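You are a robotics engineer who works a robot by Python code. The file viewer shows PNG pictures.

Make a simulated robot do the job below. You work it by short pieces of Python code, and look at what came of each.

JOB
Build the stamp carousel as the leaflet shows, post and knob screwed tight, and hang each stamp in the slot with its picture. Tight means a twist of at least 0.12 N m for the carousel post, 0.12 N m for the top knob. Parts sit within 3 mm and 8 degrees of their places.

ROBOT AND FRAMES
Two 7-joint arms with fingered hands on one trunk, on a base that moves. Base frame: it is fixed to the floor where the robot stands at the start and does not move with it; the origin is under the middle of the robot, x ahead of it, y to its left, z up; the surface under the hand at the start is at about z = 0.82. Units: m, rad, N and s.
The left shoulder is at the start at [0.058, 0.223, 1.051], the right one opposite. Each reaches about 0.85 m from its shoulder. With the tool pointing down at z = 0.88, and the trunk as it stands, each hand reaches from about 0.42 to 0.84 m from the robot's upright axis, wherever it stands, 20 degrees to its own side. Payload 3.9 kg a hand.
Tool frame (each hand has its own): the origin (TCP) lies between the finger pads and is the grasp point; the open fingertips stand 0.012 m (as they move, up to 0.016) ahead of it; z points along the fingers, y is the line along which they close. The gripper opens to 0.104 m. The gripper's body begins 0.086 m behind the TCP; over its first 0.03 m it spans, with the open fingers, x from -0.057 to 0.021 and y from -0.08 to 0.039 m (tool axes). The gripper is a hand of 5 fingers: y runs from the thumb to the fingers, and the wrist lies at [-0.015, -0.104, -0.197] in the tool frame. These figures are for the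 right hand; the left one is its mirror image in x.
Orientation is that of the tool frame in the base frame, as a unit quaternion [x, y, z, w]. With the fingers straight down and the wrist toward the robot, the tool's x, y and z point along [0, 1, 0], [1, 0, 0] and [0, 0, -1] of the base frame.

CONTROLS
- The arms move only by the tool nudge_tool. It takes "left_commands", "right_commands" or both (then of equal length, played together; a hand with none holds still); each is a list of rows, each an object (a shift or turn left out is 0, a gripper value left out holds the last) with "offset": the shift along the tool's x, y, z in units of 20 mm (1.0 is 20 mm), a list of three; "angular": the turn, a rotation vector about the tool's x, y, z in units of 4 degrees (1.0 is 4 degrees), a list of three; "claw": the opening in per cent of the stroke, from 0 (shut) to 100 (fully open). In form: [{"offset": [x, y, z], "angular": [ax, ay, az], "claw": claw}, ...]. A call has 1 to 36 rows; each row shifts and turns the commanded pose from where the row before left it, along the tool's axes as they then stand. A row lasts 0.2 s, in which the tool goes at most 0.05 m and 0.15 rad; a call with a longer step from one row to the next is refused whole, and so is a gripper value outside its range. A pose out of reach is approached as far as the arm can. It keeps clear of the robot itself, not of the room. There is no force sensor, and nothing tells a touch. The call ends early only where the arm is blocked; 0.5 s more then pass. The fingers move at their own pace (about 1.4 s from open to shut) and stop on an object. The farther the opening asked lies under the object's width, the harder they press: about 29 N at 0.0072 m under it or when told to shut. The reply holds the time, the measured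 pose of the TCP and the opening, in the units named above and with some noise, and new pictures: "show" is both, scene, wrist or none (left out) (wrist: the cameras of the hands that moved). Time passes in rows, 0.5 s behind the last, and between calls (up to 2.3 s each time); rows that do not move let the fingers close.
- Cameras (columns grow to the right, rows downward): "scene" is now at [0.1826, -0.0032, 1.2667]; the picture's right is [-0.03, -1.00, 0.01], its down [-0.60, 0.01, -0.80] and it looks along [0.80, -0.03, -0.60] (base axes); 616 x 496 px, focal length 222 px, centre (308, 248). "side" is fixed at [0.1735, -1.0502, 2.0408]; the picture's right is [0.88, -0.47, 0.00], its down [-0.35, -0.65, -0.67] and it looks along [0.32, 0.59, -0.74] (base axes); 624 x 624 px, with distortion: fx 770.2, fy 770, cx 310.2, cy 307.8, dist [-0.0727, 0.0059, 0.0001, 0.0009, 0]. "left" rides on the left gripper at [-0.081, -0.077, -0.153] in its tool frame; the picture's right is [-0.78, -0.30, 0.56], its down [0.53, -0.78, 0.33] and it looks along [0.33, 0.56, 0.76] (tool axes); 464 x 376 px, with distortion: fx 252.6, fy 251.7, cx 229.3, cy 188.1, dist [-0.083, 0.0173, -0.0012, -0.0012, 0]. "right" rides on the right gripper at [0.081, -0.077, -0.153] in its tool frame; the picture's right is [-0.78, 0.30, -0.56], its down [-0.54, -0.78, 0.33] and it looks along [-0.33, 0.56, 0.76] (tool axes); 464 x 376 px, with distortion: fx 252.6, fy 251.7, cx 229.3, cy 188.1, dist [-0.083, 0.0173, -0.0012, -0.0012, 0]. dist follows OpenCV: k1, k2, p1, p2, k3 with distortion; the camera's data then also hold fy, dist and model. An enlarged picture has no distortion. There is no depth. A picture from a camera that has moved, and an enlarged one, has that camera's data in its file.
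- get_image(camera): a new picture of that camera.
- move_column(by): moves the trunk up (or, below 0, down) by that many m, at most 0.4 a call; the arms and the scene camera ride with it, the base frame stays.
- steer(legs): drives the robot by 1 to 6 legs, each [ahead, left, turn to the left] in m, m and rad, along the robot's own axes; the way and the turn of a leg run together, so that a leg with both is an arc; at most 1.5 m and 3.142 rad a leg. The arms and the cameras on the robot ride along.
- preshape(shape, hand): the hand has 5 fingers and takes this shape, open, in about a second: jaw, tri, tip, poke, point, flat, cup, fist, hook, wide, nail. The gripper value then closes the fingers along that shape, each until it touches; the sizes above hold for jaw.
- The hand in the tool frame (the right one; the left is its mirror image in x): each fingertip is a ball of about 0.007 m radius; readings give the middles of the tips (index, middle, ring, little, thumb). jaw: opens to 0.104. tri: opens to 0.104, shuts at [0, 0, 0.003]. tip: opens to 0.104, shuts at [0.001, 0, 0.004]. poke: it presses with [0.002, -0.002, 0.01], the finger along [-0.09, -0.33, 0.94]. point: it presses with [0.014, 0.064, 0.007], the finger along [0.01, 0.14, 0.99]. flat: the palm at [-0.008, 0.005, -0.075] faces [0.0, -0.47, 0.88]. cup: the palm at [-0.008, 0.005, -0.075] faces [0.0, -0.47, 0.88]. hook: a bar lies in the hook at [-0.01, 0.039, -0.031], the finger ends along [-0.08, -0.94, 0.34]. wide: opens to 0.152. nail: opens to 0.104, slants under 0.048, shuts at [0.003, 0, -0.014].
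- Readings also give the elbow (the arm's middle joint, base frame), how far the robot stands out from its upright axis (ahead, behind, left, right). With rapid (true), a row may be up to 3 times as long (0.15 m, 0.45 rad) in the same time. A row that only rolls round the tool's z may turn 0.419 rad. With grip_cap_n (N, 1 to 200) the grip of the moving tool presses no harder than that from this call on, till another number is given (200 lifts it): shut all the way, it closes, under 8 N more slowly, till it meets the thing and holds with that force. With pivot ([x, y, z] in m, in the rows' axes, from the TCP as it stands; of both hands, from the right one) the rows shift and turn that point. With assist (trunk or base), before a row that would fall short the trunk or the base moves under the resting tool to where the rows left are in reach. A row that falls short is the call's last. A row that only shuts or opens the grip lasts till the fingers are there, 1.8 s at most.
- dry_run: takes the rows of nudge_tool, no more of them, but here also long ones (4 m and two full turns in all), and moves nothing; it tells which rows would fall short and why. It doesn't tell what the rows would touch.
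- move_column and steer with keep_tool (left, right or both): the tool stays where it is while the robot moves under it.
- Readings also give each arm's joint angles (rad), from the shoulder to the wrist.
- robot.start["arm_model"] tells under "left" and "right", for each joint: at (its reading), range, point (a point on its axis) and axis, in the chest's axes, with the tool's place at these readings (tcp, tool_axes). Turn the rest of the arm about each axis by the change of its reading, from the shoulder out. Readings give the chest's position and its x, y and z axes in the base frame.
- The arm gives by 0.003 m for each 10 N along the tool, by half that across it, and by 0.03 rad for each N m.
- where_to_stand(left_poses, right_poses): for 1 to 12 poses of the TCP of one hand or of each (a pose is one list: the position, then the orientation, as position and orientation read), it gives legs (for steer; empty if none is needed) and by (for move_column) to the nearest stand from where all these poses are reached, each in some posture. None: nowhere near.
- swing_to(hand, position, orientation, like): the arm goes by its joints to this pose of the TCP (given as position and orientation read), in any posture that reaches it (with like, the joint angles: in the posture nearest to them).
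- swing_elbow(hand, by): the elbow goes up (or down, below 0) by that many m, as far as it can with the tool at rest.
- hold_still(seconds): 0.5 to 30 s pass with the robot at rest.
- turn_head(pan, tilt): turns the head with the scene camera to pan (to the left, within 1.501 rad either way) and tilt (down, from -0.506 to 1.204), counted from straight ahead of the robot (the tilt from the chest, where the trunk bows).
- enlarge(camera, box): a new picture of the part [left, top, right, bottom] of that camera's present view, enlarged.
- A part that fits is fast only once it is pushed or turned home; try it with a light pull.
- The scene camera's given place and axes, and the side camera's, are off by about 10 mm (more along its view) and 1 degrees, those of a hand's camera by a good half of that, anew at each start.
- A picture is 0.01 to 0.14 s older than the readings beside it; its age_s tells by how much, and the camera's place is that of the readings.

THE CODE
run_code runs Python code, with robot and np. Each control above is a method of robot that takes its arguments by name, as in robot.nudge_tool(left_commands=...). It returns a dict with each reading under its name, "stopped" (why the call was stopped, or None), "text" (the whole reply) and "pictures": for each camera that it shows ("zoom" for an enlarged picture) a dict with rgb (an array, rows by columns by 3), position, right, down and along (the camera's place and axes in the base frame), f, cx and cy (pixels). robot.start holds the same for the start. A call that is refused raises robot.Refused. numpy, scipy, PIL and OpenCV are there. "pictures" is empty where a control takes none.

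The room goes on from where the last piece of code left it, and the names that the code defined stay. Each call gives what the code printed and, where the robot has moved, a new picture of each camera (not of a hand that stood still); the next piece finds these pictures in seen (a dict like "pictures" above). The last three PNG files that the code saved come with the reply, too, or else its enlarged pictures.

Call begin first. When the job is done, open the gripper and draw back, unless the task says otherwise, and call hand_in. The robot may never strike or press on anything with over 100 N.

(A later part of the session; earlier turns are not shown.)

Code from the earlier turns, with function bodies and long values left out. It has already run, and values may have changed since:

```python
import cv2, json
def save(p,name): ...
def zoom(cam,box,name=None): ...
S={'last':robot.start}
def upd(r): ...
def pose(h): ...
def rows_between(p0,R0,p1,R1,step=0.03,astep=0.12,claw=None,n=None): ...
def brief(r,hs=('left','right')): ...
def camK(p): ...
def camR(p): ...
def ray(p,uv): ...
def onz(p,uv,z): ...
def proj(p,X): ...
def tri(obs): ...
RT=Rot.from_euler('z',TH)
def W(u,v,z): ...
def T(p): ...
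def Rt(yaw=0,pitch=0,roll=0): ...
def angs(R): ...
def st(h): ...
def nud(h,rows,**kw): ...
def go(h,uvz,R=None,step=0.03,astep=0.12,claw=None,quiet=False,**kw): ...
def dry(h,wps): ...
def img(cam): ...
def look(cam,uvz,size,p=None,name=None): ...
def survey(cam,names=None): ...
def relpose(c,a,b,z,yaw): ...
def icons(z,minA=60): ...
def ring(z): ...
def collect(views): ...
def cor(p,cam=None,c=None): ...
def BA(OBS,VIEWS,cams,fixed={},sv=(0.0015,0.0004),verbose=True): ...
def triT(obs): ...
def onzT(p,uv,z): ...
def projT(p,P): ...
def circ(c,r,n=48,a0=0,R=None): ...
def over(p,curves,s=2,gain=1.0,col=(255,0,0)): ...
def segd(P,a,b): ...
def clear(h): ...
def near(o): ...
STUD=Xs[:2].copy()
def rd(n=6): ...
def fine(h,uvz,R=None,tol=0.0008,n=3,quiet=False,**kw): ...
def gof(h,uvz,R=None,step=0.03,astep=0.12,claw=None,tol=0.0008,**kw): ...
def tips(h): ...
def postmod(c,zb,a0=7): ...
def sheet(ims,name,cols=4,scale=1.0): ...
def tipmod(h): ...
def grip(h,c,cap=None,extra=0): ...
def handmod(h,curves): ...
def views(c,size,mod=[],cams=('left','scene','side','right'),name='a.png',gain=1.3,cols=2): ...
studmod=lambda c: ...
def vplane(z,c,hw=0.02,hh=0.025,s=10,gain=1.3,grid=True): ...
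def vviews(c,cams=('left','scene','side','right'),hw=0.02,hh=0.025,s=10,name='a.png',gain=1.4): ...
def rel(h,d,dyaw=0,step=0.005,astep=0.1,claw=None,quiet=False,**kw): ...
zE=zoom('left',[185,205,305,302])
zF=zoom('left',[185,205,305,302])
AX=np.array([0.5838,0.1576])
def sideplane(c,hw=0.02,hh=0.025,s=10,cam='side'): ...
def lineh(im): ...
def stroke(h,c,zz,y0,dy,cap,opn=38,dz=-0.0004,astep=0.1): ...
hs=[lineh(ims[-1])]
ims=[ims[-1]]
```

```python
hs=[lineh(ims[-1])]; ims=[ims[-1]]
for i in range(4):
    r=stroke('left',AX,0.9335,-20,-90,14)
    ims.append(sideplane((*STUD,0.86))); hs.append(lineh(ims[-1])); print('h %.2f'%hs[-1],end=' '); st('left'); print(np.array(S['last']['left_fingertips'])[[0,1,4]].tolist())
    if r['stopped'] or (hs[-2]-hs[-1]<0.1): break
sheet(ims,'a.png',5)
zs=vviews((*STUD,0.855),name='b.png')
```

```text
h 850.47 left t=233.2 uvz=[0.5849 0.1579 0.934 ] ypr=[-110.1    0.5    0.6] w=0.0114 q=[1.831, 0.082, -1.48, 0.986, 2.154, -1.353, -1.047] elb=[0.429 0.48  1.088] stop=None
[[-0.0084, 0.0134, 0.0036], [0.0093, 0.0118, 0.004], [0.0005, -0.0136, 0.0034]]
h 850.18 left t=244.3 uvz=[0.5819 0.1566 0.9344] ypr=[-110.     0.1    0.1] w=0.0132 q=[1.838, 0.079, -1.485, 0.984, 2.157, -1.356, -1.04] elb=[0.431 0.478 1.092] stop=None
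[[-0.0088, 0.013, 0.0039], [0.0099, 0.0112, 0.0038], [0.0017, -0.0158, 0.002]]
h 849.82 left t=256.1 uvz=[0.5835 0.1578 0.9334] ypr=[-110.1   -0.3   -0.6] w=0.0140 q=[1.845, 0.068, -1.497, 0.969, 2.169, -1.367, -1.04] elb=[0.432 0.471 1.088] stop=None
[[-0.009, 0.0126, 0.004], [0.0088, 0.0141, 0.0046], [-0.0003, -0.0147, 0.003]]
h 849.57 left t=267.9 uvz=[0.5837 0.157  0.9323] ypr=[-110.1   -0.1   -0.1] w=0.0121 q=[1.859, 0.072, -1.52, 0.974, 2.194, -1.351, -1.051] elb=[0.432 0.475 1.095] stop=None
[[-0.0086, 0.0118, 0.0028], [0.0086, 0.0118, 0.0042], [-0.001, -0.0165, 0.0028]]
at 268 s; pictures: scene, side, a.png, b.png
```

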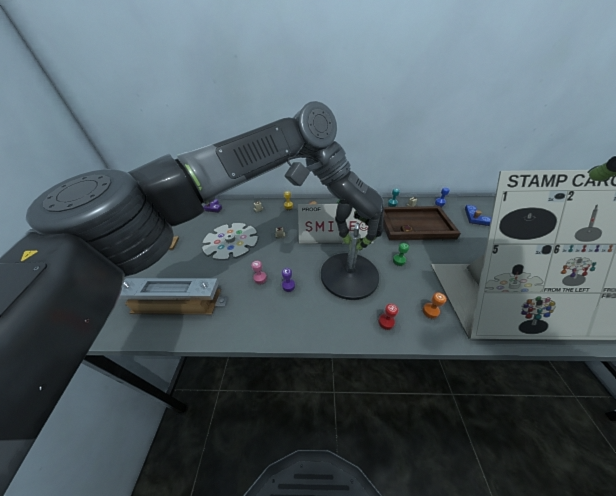

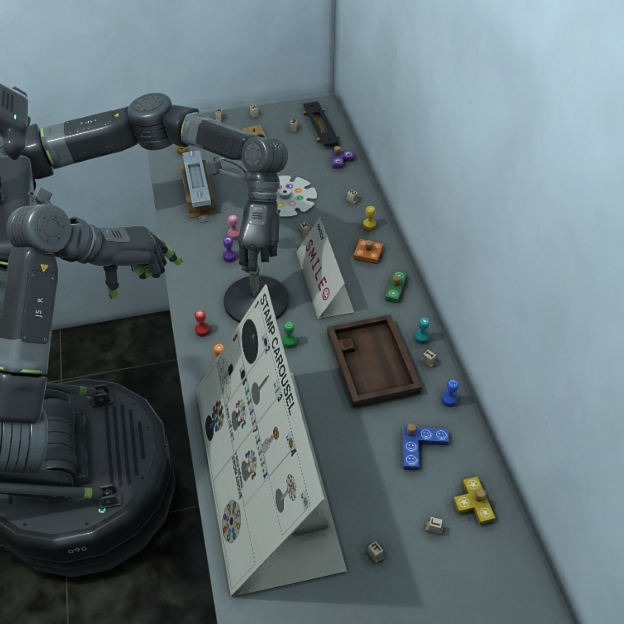

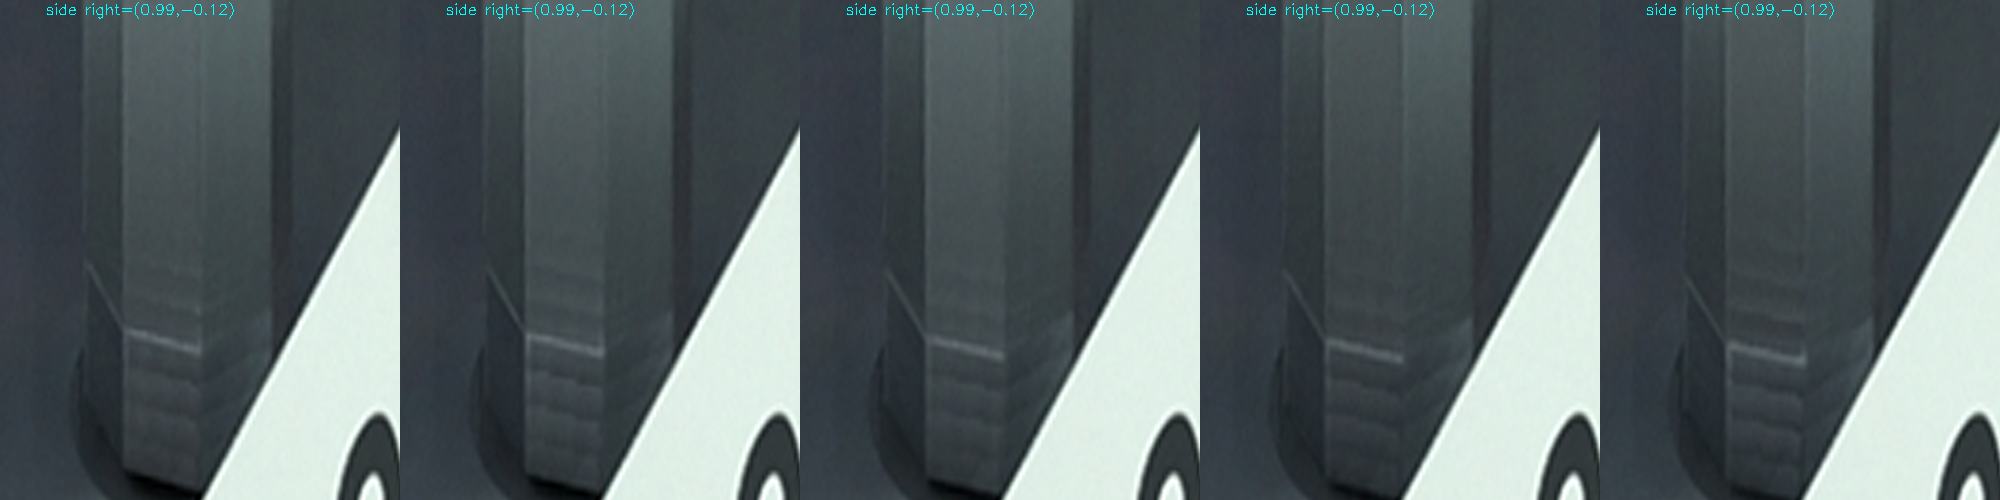

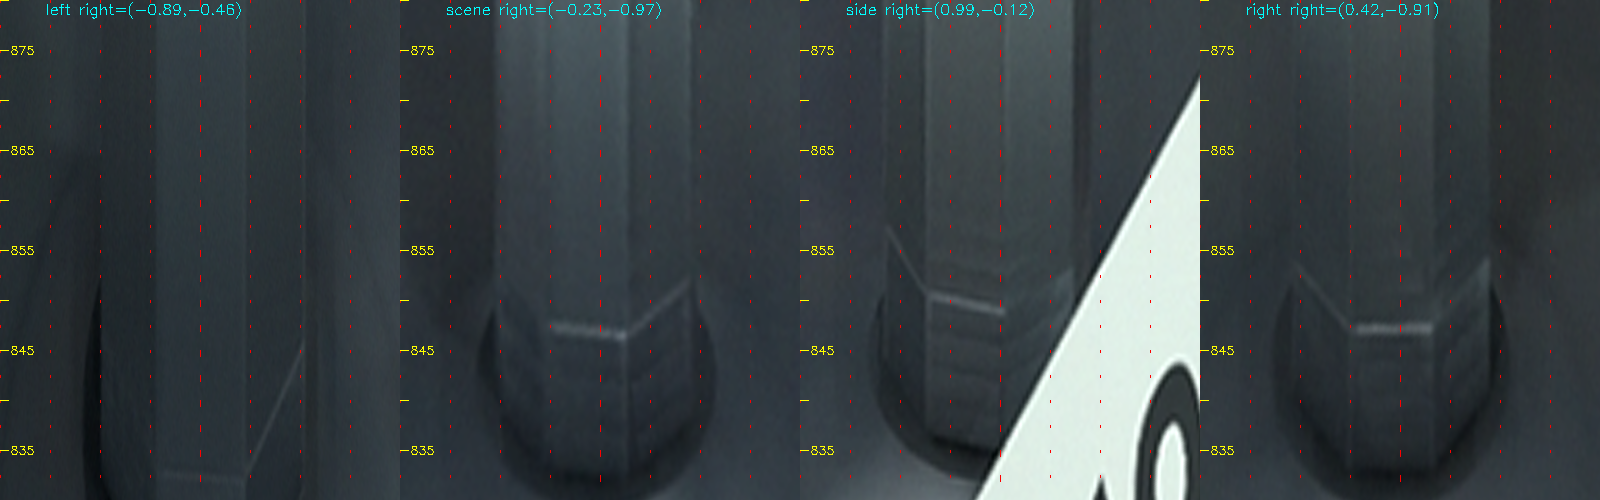

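```python
def regrip(h,c,zz,y0,cap,opn=38):
    nud(h,[{'claw':opn},{}])
    r=go(h,(*c,zz),Rt(y0),astep=0.14,quiet=True)
    if r['stopped']: return r
    fine(h,(*c,zz),Rt(y0),quiet=True,tol=0.001)
    return nud(h,[{'claw':0},{},{}],grip_cap_n=cap)
def lab(im,t):
    im=im.copy(); cv2.putText(im,t,(5,40),0,0.7,(0,255,0),2); return im
def ft(h): return (np.array(S['last'][h+'_fingertips'])[[0,1,4]]*1000).round(1).tolist()
regrip('left',AX,0.9325,-20,14)
ims=[lab(sideplane((*STUD,0.86)),'0')]
for i in range(3):
    rel('left',(0,0,0),dyaw=-30,astep=0.08); print(ft('left'))
    im=sideplane((*STUD,0.86)); ims.append(lab(im,'%d h=%.2f'%(30*(i+1),lineh(im))))
sheet(ims,'a.png',5)
```

```text
left t=278.5 uvz=[0.5853 0.1572 0.9335] ypr=[-49.9   0.4  -0.2] w=0.0104 q=[2.147, 0.215, -1.883, 1.531, 1.705, -0.777, 0.475] elb=[0.408 0.522 1.179] stop=None
[[-10.0, 10.7, 4.8], [7.7, 10.7, 3.2], [-0.4, -16.4, 2.8]]
left t=280.2 uvz=[0.5848 0.1562 0.9324] ypr=[-80.    0.3  -0.4] w=0.0105 q=[1.953, 0.223, -1.653, 1.321, 2.014, -0.974, -0.377] elb=[0.422 0.524 1.119] stop=None
[[-10.2, 11.1, 5.3], [8.0, 11.4, 4.6], [-0.1, -15.9, 3.9]]
left t=281.9 uvz=[0.5848 0.1568 0.9334] ypr=[-110.3    0.3   -0.1] w=0.0122 q=[1.838, 0.07, -1.494, 0.967, 2.169, -1.358, -1.051] elb=[0.429 0.475 1.093] stop=None
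[[-8.9, 10.8, 3.9], [7.8, 11.5, 3.6], [-0.5, -18.0, 2.6]]
at 282 s; pictures: scene, side, a.png
```

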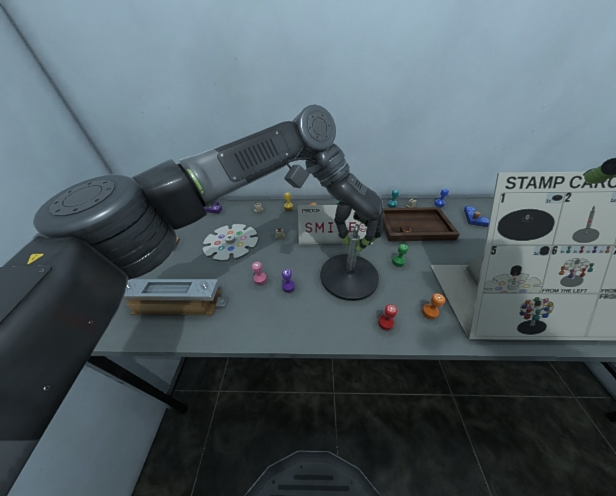

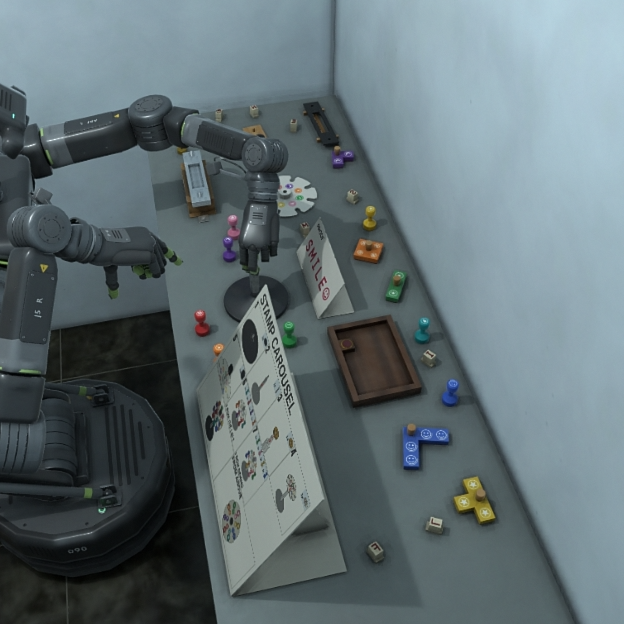

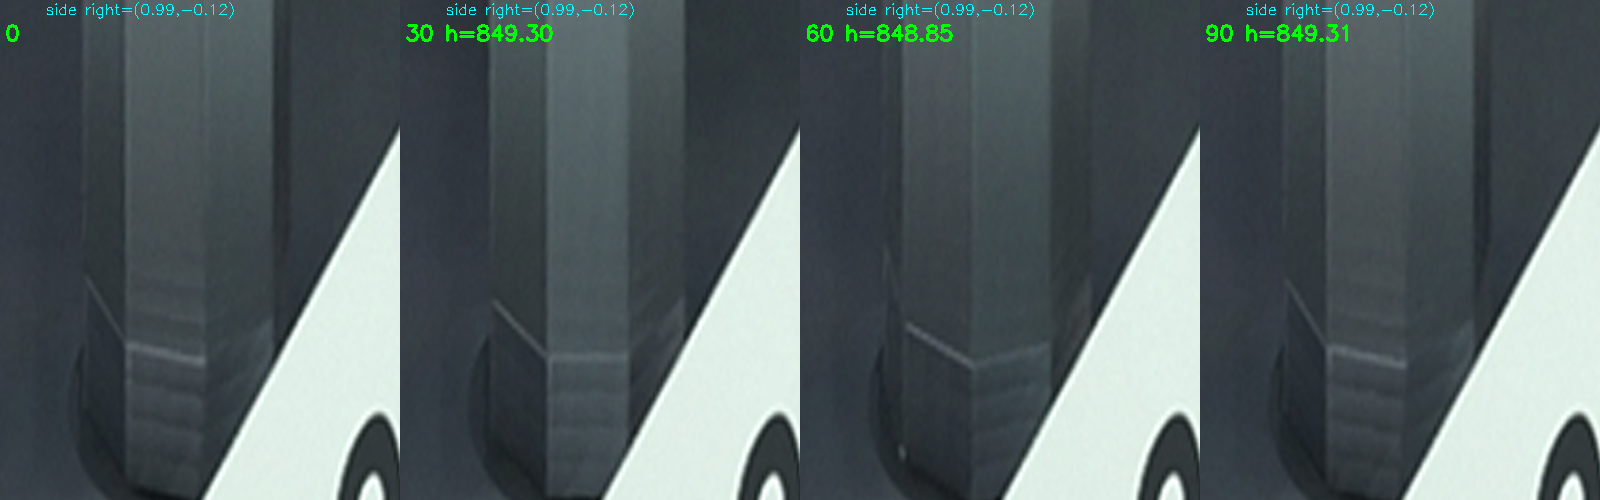

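```python
def watch_stroke(cap,zz=0.9325,parts=(30,30,30),y0=-20):
    regrip('left',AX,zz,y0,cap)
    ims=[lab(sideplane((*STUD,0.86)),'0')];a=0
    for d in parts:
        rel('left',(0,0,0),dyaw=-d,astep=0.08); print(ft('left')); a+=d
        im=sideplane((*STUD,0.86)); ims.append(lab(im,'%d h=%.2f'%(a,lineh(im))))
    return ims
ims=watch_stroke(14); sheet(ims,'a.png',5)
```

```text
left t=291.6 uvz=[0.5837 0.1565 0.9314] ypr=[-50.1  -0.2   0. ] w=0.0124 q=[2.152, 0.202, -1.911, 1.522, 1.726, -0.763, 0.464] elb=[0.402 0.519 1.185] stop=None
[[-9.0, 10.4, 3.9], [8.5, 11.6, 4.0], [-0.4, -16.6, 3.9]]
left t=293.5 uvz=[0.5844 0.1563 0.9322] ypr=[-80.4   0.1   0. ] w=0.0123 q=[1.951, 0.215, -1.674, 1.312, 2.026, -0.962, -0.396] elb=[0.42  0.52  1.124] stop=None
[[-9.0, 10.4, 3.9], [8.5, 11.6, 4.0], [0.0, -15.8, 3.1]]
left t=295.3 uvz=[0.5839 0.1558 0.9307] ypr=[-110.3   -0.1   -0.1] w=0.0130 q=[1.834, 0.07, -1.497, 0.972, 2.164, -1.356, -1.049] elb=[0.43  0.476 1.089] stop=None
[[-9.0, 10.4, 3.9], [8.5, 11.6, 4.0], [0.5, -16.6, 1.7]]
at 295 s; pictures: scene, side, a.png
```

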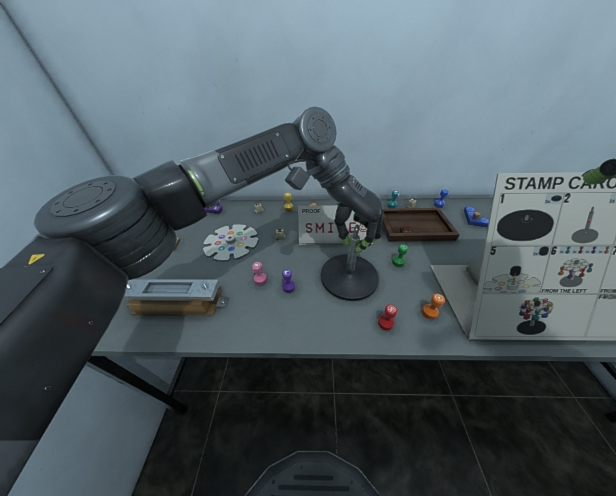

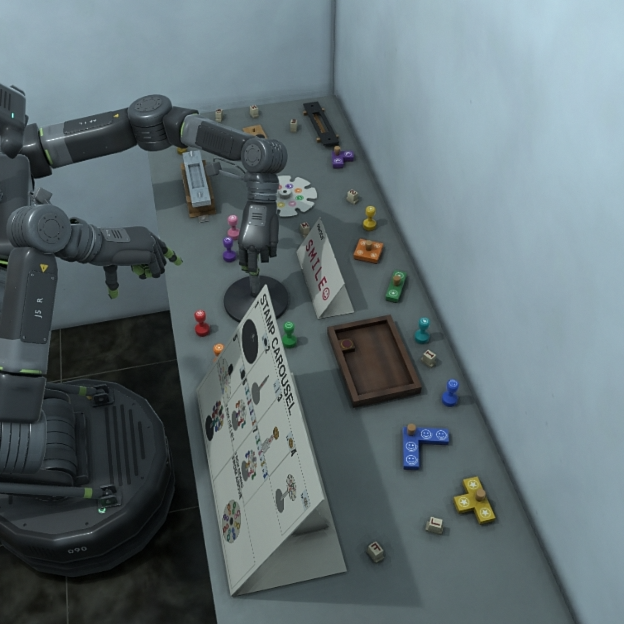

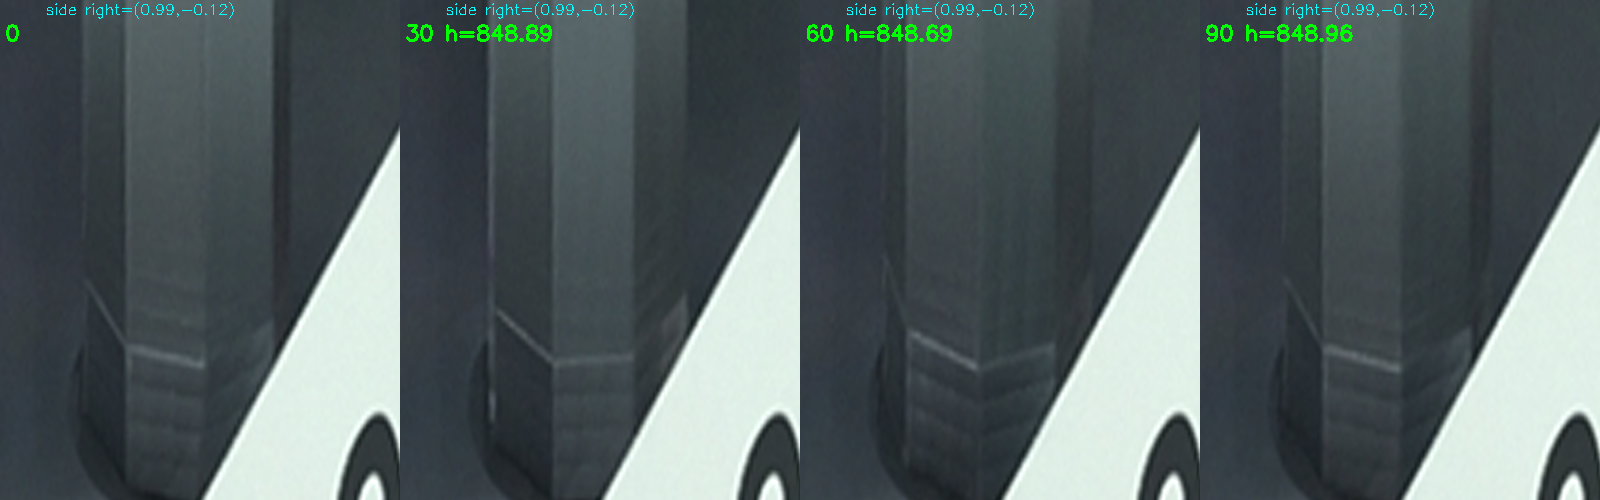

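```python
ims=watch_stroke(14,0.932); ims+=watch_stroke(14,0.932); sheet(ims,'a.png',4)
```

```text
left t=306.0 uvz=[0.5835 0.1564 0.9322] ypr=[-49.9   0.3  -0.2] w=0.0114 q=[2.159, 0.213, -1.897, 1.538, 1.71, -0.766, 0.482] elb=[0.405 0.522 1.18 ] stop=None
[[-9.1, 10.7, 3.3], [8.6, 11.4, 4.9], [-0.8, -16.3, 3.9]]
left t=308.3 uvz=[0.5831 0.1569 0.9326] ypr=[-80.1  -0.    0. ] w=0.0113 q=[1.939, 0.22, -1.635, 1.323, 1.988, -0.986, -0.37] elb=[0.42  0.523 1.116] stop=None
[[-9.1, 10.7, 3.3], [8.6, 11.4, 4.9], [-0.8, -16.3, 3.9]]
left t=310.1 uvz=[0.5837 0.1566 0.9328] ypr=[-110.1    0.4   -0.2] w=0.0109 q=[1.834, 0.07, -1.496, 0.965, 2.171, -1.358, -1.054] elb=[0.428 0.474 1.095] stop=None
[[-8.3, 11.7, 4.8], [10.1, 9.9, 4.2], [-3.0, -16.3, 2.4]]
left t=320.7 uvz=[0.5852 0.1595 0.9308] ypr=[-49.6   0.1   0.3] w=0.0129 q=[2.152, 0.213, -1.897, 1.538, 1.698, -0.775, 0.489] elb=[0.402 0.521 1.18 ] stop=None
[[-9.3, 14.9, 3.7], [10.2, 8.8, 3.1], [-3.7, -15.3, 2.6]]
left t=322.8 uvz=[0.5866 0.1563 0.9315] ypr=[-79.8   0.7   0. ] w=0.0067 q=[1.944, 0.225, -1.658, 1.321, 2.012, -0.96, -0.386] elb=[0.422 0.524 1.119] stop=None
[[-8.6, 15.0, 4.7], [8.2, 2.4, 1.8], [4.4, -9.4, 0.8]]
left t=324.6 uvz=[0.585  0.1524 0.9337] ypr=[-110.     0.9   -0.1] w=0.0054 q=[1.838, 0.075, -1.506, 0.972, 2.189, -1.34, -1.056] elb=[0.43  0.476 1.09 ] stop=None
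[[-10.0, 16.9, 5.3], [8.8, -2.8, -0.8], [-2.8, -10.3, 2.3]]
at 325 s; pictures: scene, left, side, a.png
```

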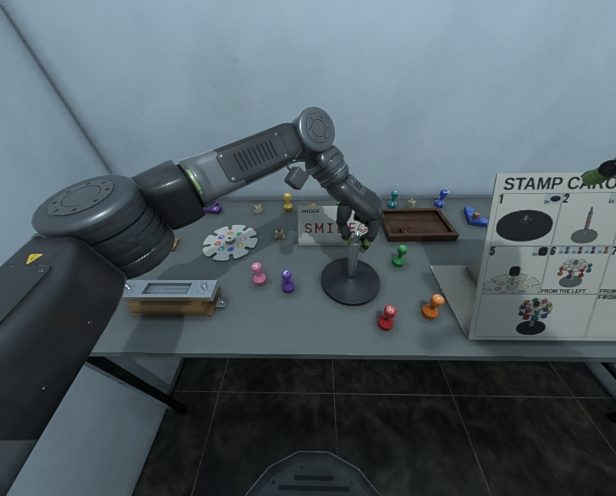

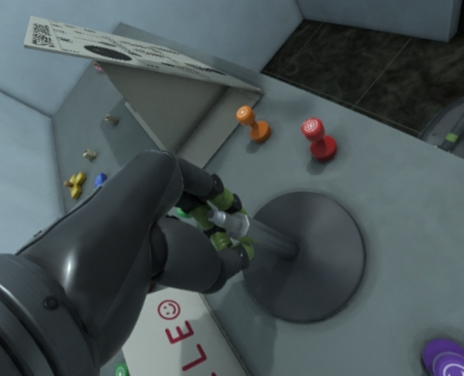

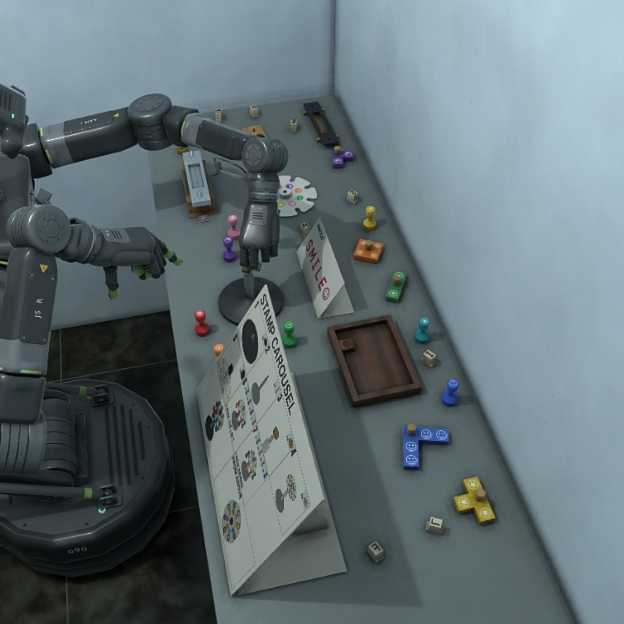

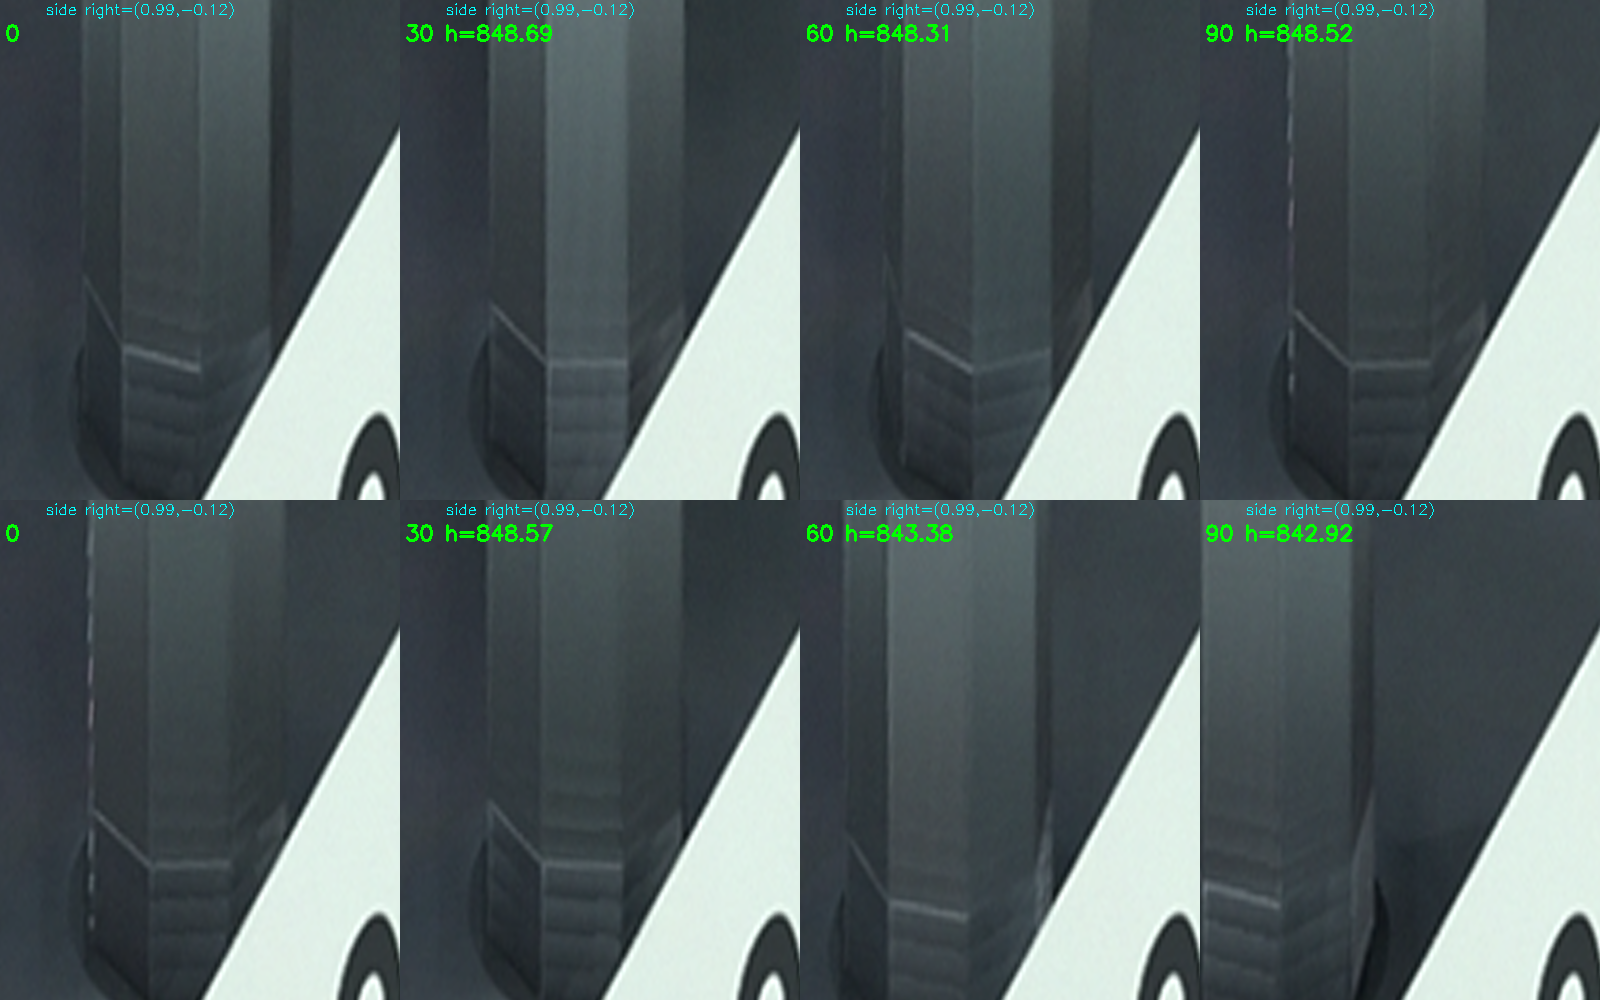

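```python
nud('left',[{'claw':50},{},{}]); st('left')
def octfit(z,pts,zz):
    P=np.array([onzT(z,q,zz) for q in pts]); A=np.c_[2*P[:,:2],np.ones(len(P))];s=np.linalg.lstsq(A,(P[:,:2]**2).sum(1),rcond=None)[0]
    print(s[:2],np.sqrt(s[2]+s[0]**2+s[1]**2),np.degrees(np.arctan2(P[:,1]-s[1],P[:,0]-s[0])).round(0)); return s[:2]
c=(0.570,0.152)
zs=vviews((*c,0.855),name='b.png')
zs2=views((*c,0.95),0.07,[],cams=('left','scene','side','right'))
```

```text
left t=326.6 uvz=[0.5834 0.1572 0.9307] ypr=[-110.     0.4   -0.4] w=0.0511 q=[1.838, 0.073, -1.511, 0.967, 2.187, -1.353, -1.056] elb=[0.429 0.476 1.094] stop=None
at 327 s; pictures: scene, left, side, b.png, a.png
```

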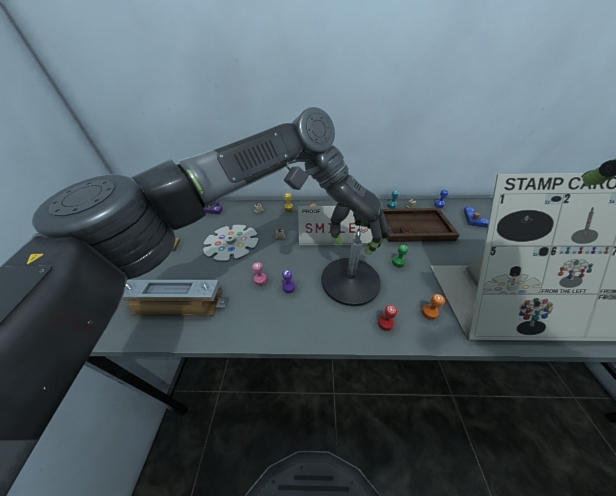

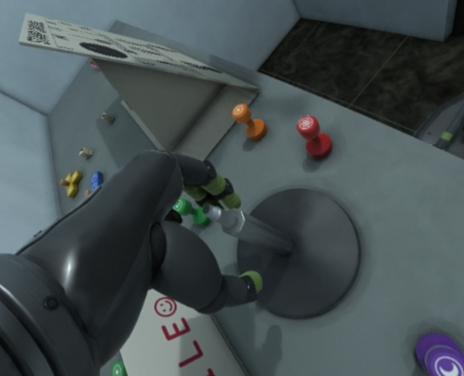

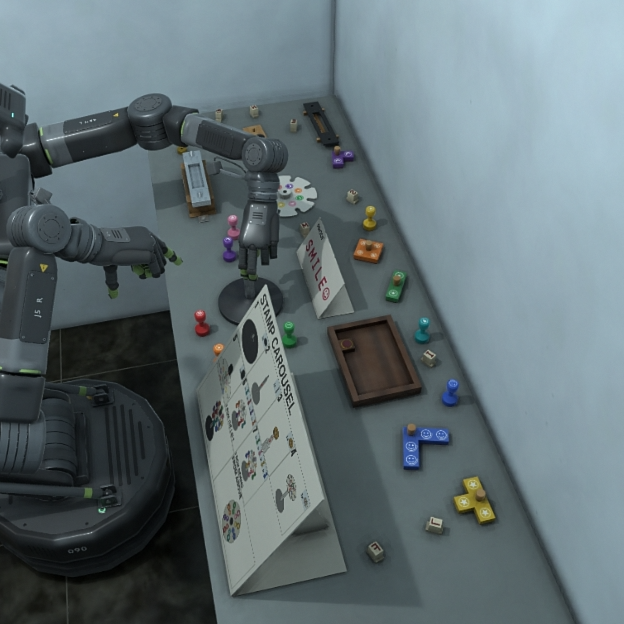

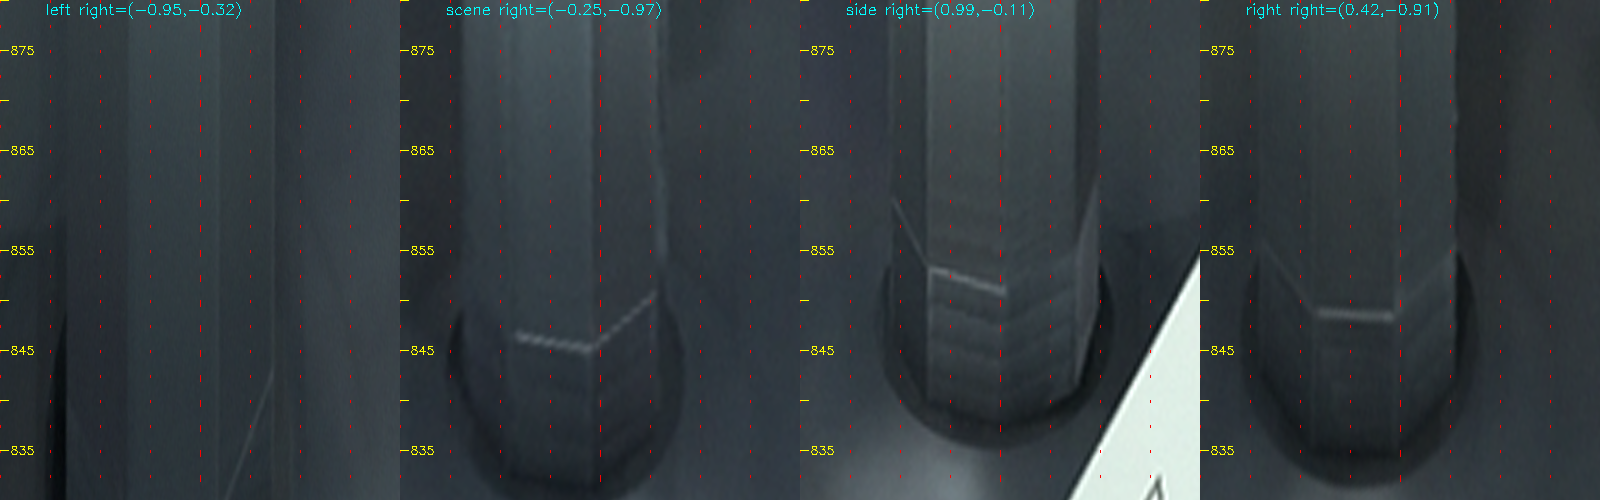

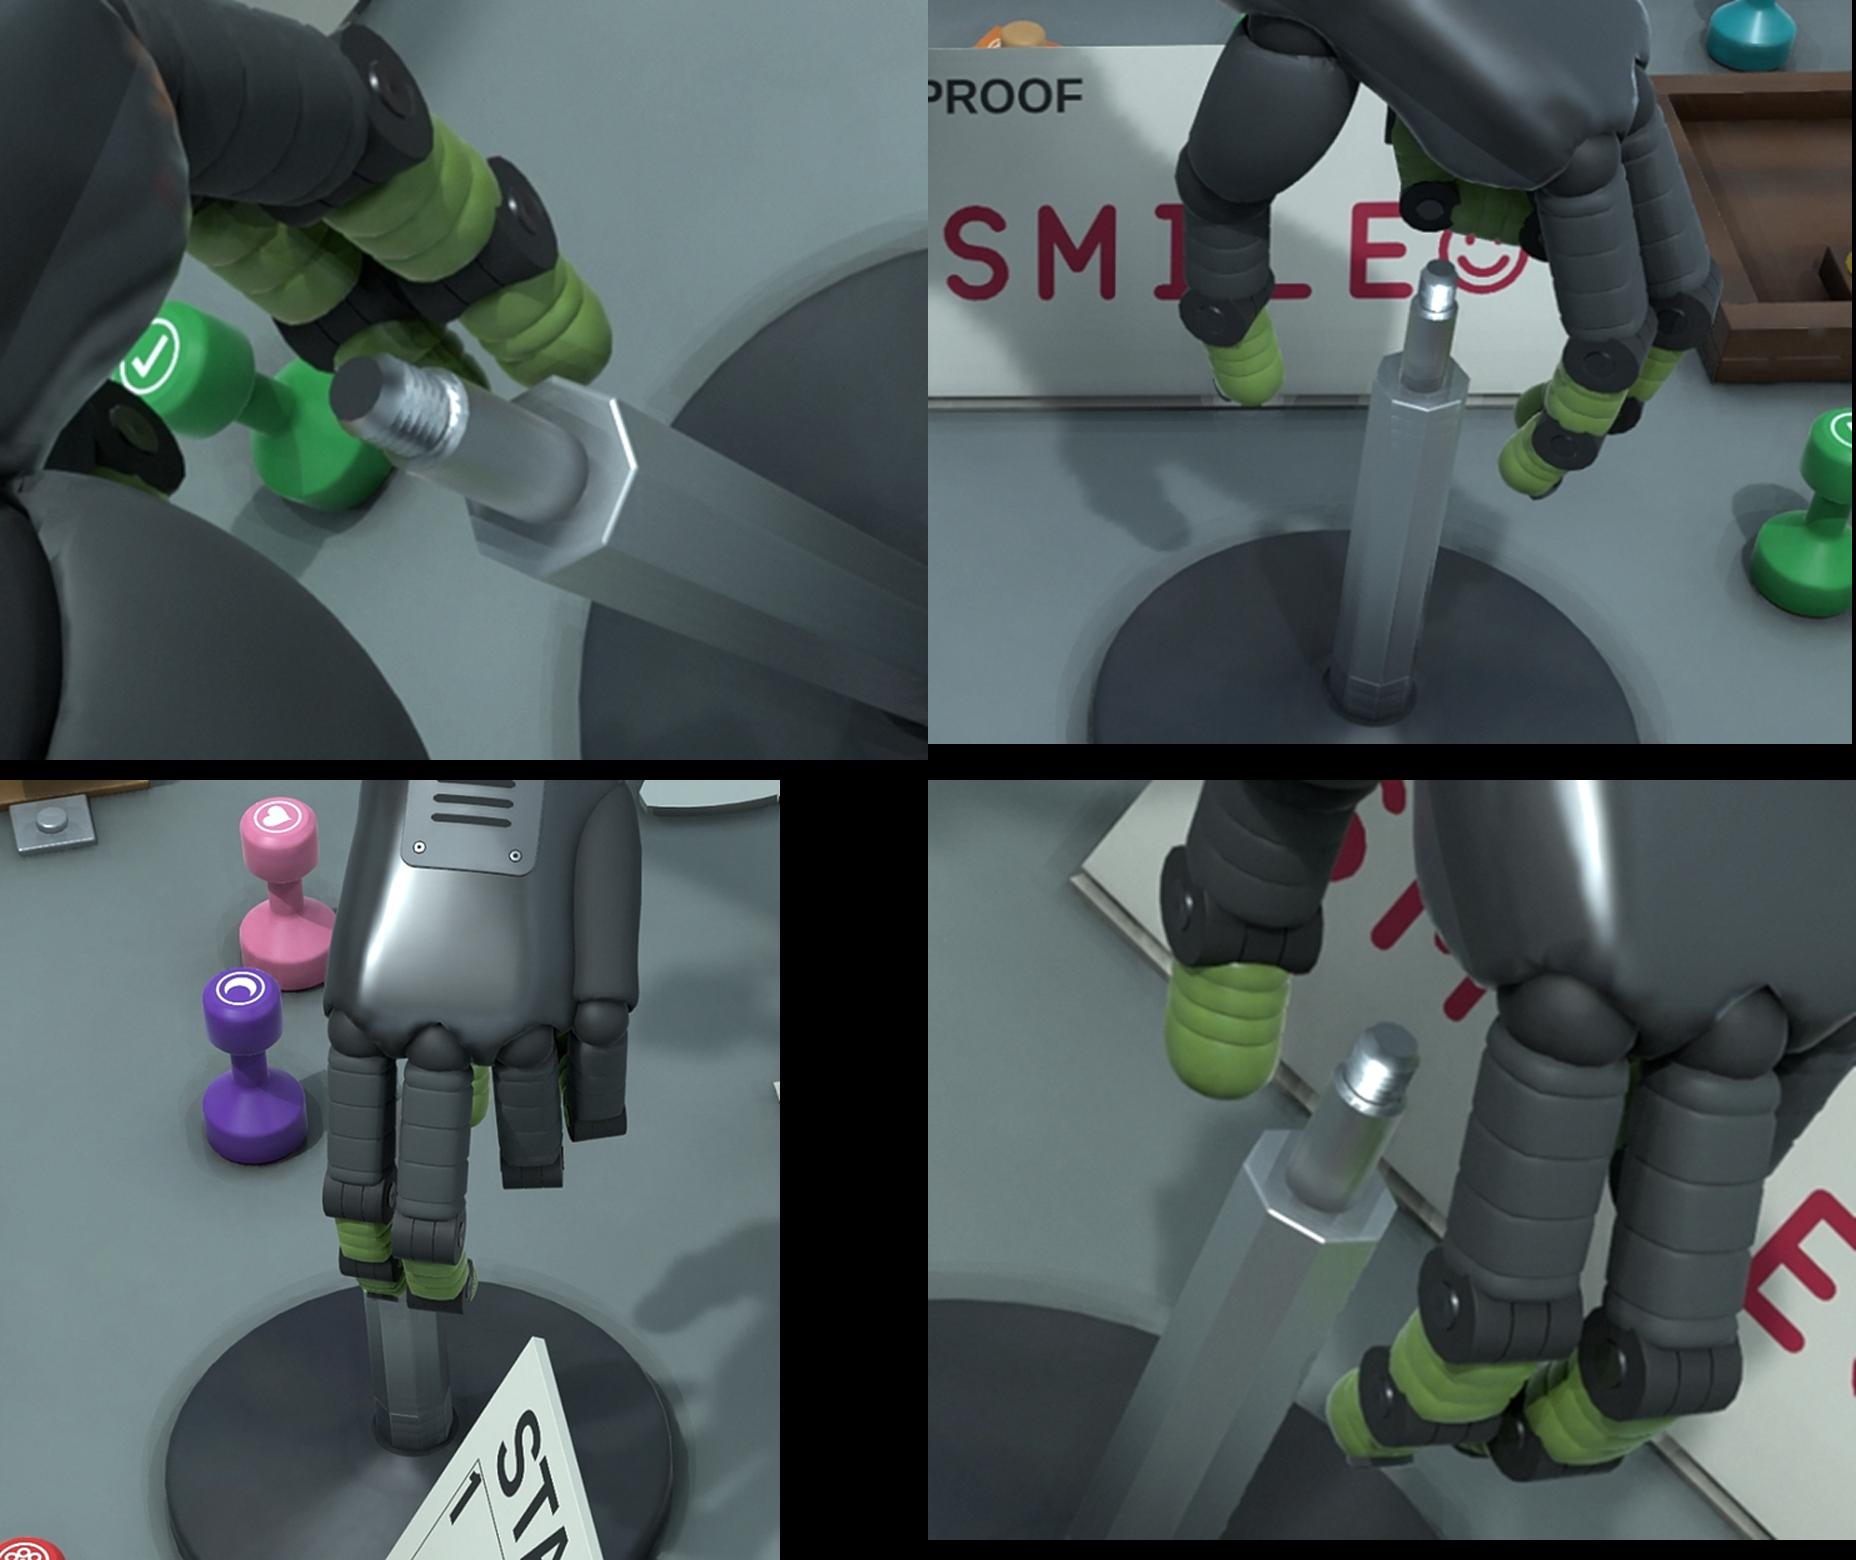

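```python
PC=np.array([0.5696,0.1561]); AX=np.array([0.5708,0.1562])
go('left',(*AX,0.931),Rt(-110),quiet=True)
regrip('left',AX,0.931,-22,10,opn=50)
print(ft('left'))
nud('left',[{'claw':0},{},{}],grip_cap_n=29); st('left'); print(ft('left'))
rel('left',(0,0,-0.003),step=0.001); print(ft('left'))
ims=[lab(sideplane((*PC,0.86)),'0')];a=0;zz=[zoom('left',[185,205,305,302])]
for d in (8,8,8):
    rel('left',(0,0,0),dyaw=-d,astep=0.04); print(ft('left')); a+=d
    im=sideplane((*PC,0.86)); ims.append(lab(im,'%d h=%.2f'%(a,lineh(im)))); zz.append(zoom('left',[185,205,305,302]))
sheet(ims,'a.png',5); sheet(zz,'b.png',4)
```

```text
[[-9.2, 14.8, 3.8], [8.9, 12.8, 4.4], [-0.5, -15.3, 2.7]]
left t=335.5 uvz=[0.5704 0.1562 0.932 ] ypr=[-21.7   0.1   0.1] w=0.0112 q=[2.328, 0.084, -2.037, 1.639, 1.522, -0.876, 1.257] elb=[0.382 0.479 1.232] stop=None
[[-9.1, 13.1, 3.9], [8.7, 11.8, 4.1], [-0.3, -14.1, 2.8]]
left t=336.8 uvz=[0.569  0.1583 0.9299] ypr=[-21.7  -0.2   0.2] w=0.0093 q=[2.325, 0.082, -2.037, 1.637, 1.52, -0.881, 1.258] elb=[0.382 0.479 1.229] stop=None
[[-11.9, 12.9, 4.0], [12.8, 7.5, 1.8], [-0.6, -12.1, 1.7]]
left t=338.3 uvz=[0.5727 0.162  0.931 ] ypr=[-29.5   0.3   0.4] w=0.0079 q=[2.309, 0.127, -2.032, 1.644, 1.538, -0.81, 1.089] elb=[0.384 0.494 1.22 ] stop=None
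[[-10.2, 15.6, 4.7], [8.4, 5.7, 2.5], [-5.2, -12.3, 2.5]]
left t=339.7 uvz=[0.5724 0.1602 0.9291] ypr=[-37.2   0.5   0.2] w=0.0086 q=[2.267, 0.166, -1.997, 1.634, 1.574, -0.77, 0.902] elb=[0.39  0.506 1.213] stop=None
[[-8.6, 16.1, 4.8], [10.4, 4.8, 0.9], [-3.1, -13.0, 1.8]]
left t=341.1 uvz=[0.5717 0.1606 0.9294] ypr=[-45.2   0.3   0.2] w=0.0086 q=[2.218, 0.199, -1.96, 1.606, 1.653, -0.744, 0.668] elb=[0.398 0.517 1.199] stop=None
[[-8.6, 16.1, 4.8], [10.4, 4.8, 0.9], [-3.3, -12.1, 1.3]]
at 341 s; pictures: scene, left, side, a.png, b.png
```

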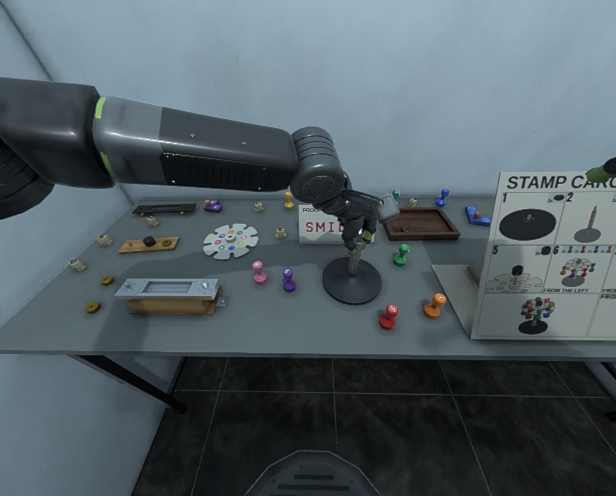

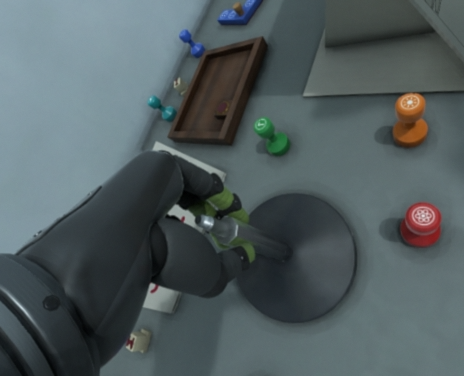

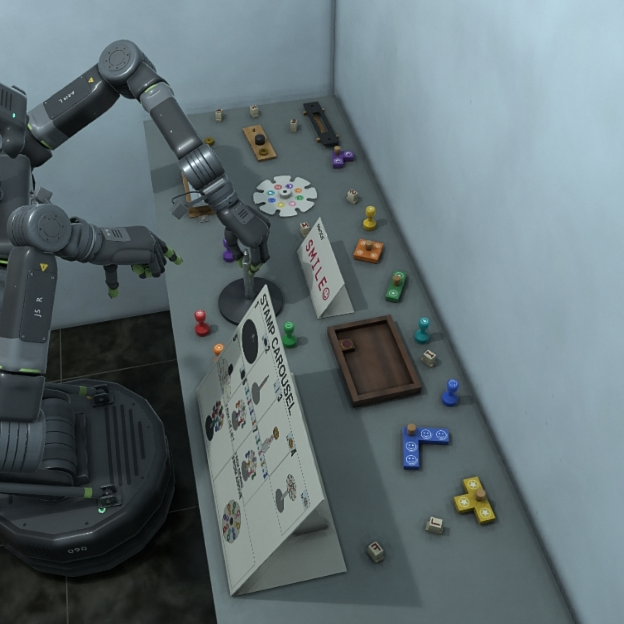

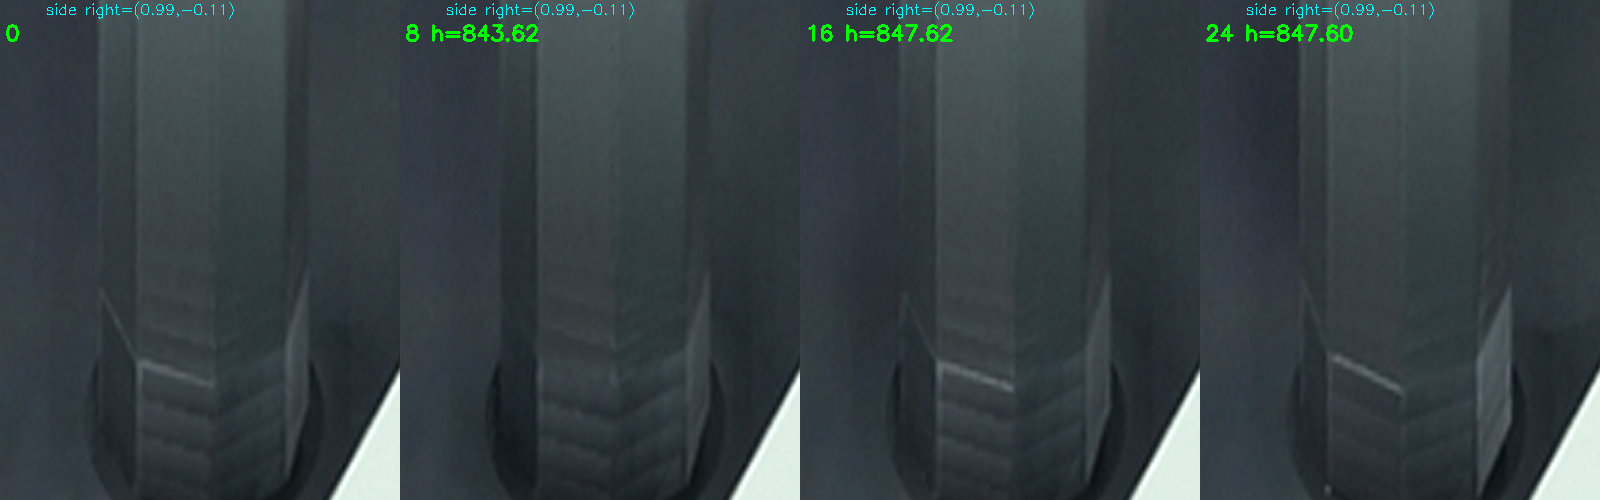

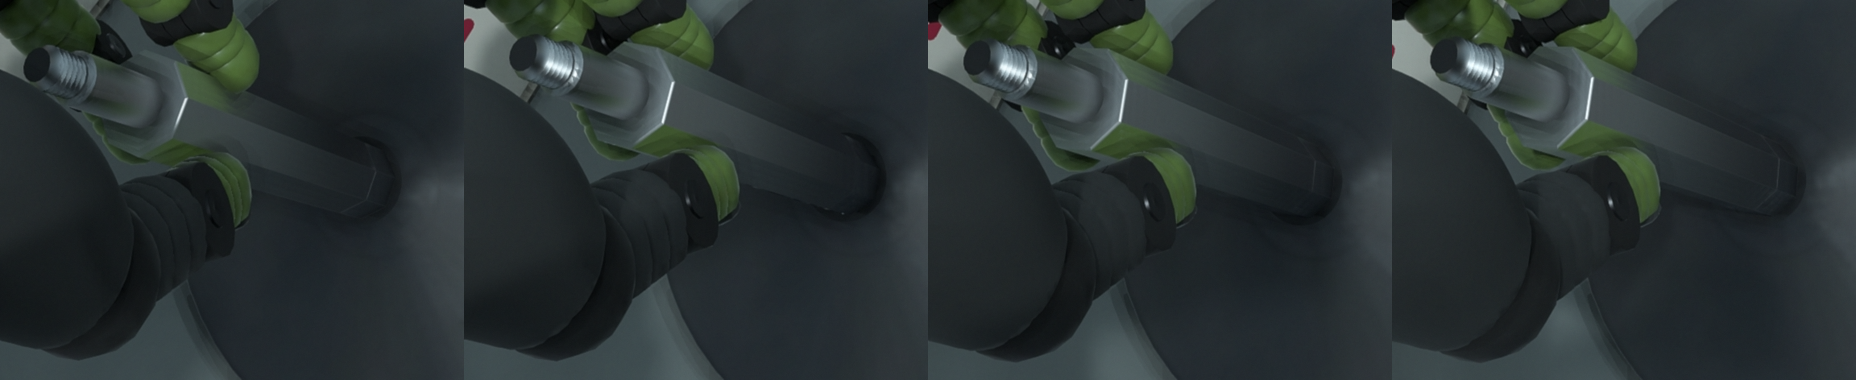

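```python
def ortho(z,c,hw,s=5,zf=None):
    q=cor(z); n=int(2*hw*1000*s); a=(np.arange(n)-n/2)/s/1000
    P=np.zeros((n,n,3)); P[...,0]=c[0]-a[:,None]; P[...,1]=c[1]-a[None,:]
    P[...,2]=c[2] if zf is None else zf(np.hypot(a[:,None],a[None,:]))
    Xc=(RT.apply(P.reshape(-1,3))-q['position'])@camR(q)
    mx=(Xc[:,0]/Xc[:,2]*q['f']+q['cx']).reshape(n,n).astype('float32');my=(Xc[:,1]/Xc[:,2]*q['f']+q['cy']).reshape(n,n).astype('float32')
    return cv2.remap(np.asarray(z['rgb']).astype('uint8'),mx,my,cv2.INTER_CUBIC)
def boost(z,lo=25,hi=95):
    g=np.asarray(z['rgb']).astype('float32').mean(2); g=cv2.GaussianBlur(g,(0,0),0.8)
    hp=g-cv2.GaussianBlur(g,(0,0),8)
    return np.repeat(np.clip(128+hp*22,0,255).astype('uint8')[...,None],3,2)
def basepics(): return [look('scene',(PC[0]-0.04,PC[1]+0.01,0.83),0.07),look('side',(PC[0]-0.03,PC[1],0.83),0.09),look('right',(PC[0]-0.04,PC[1]-0.02,0.83),0.07)]
b0=basepics(); i0=sideplane((*PC,0.86))
rel('left',(0,0,0),dyaw=-8,astep=0.04); print(ft('left'))
b1=basepics(); i1=sideplane((*PC,0.86))
sheet([boost(z) for z in b0+b1],'a.png',3); sheet([i0,i1],'b.png',2)
```

```text
left t=342.5 uvz=[0.5738 0.1607 0.9288] ypr=[-53.6   0.5  -0.1] w=0.0058 q=[2.152, 0.232, -1.894, 1.569, 1.731, -0.749, 0.415] elb=[0.398 0.529 1.18 ] stop=None
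[[-3.2, 2.2, 1.2], [11.3, 6.9, 3.6], [8.6, -1.5, -2.0]]
at 342 s; pictures: scene, left, side, a.png, b.png
```

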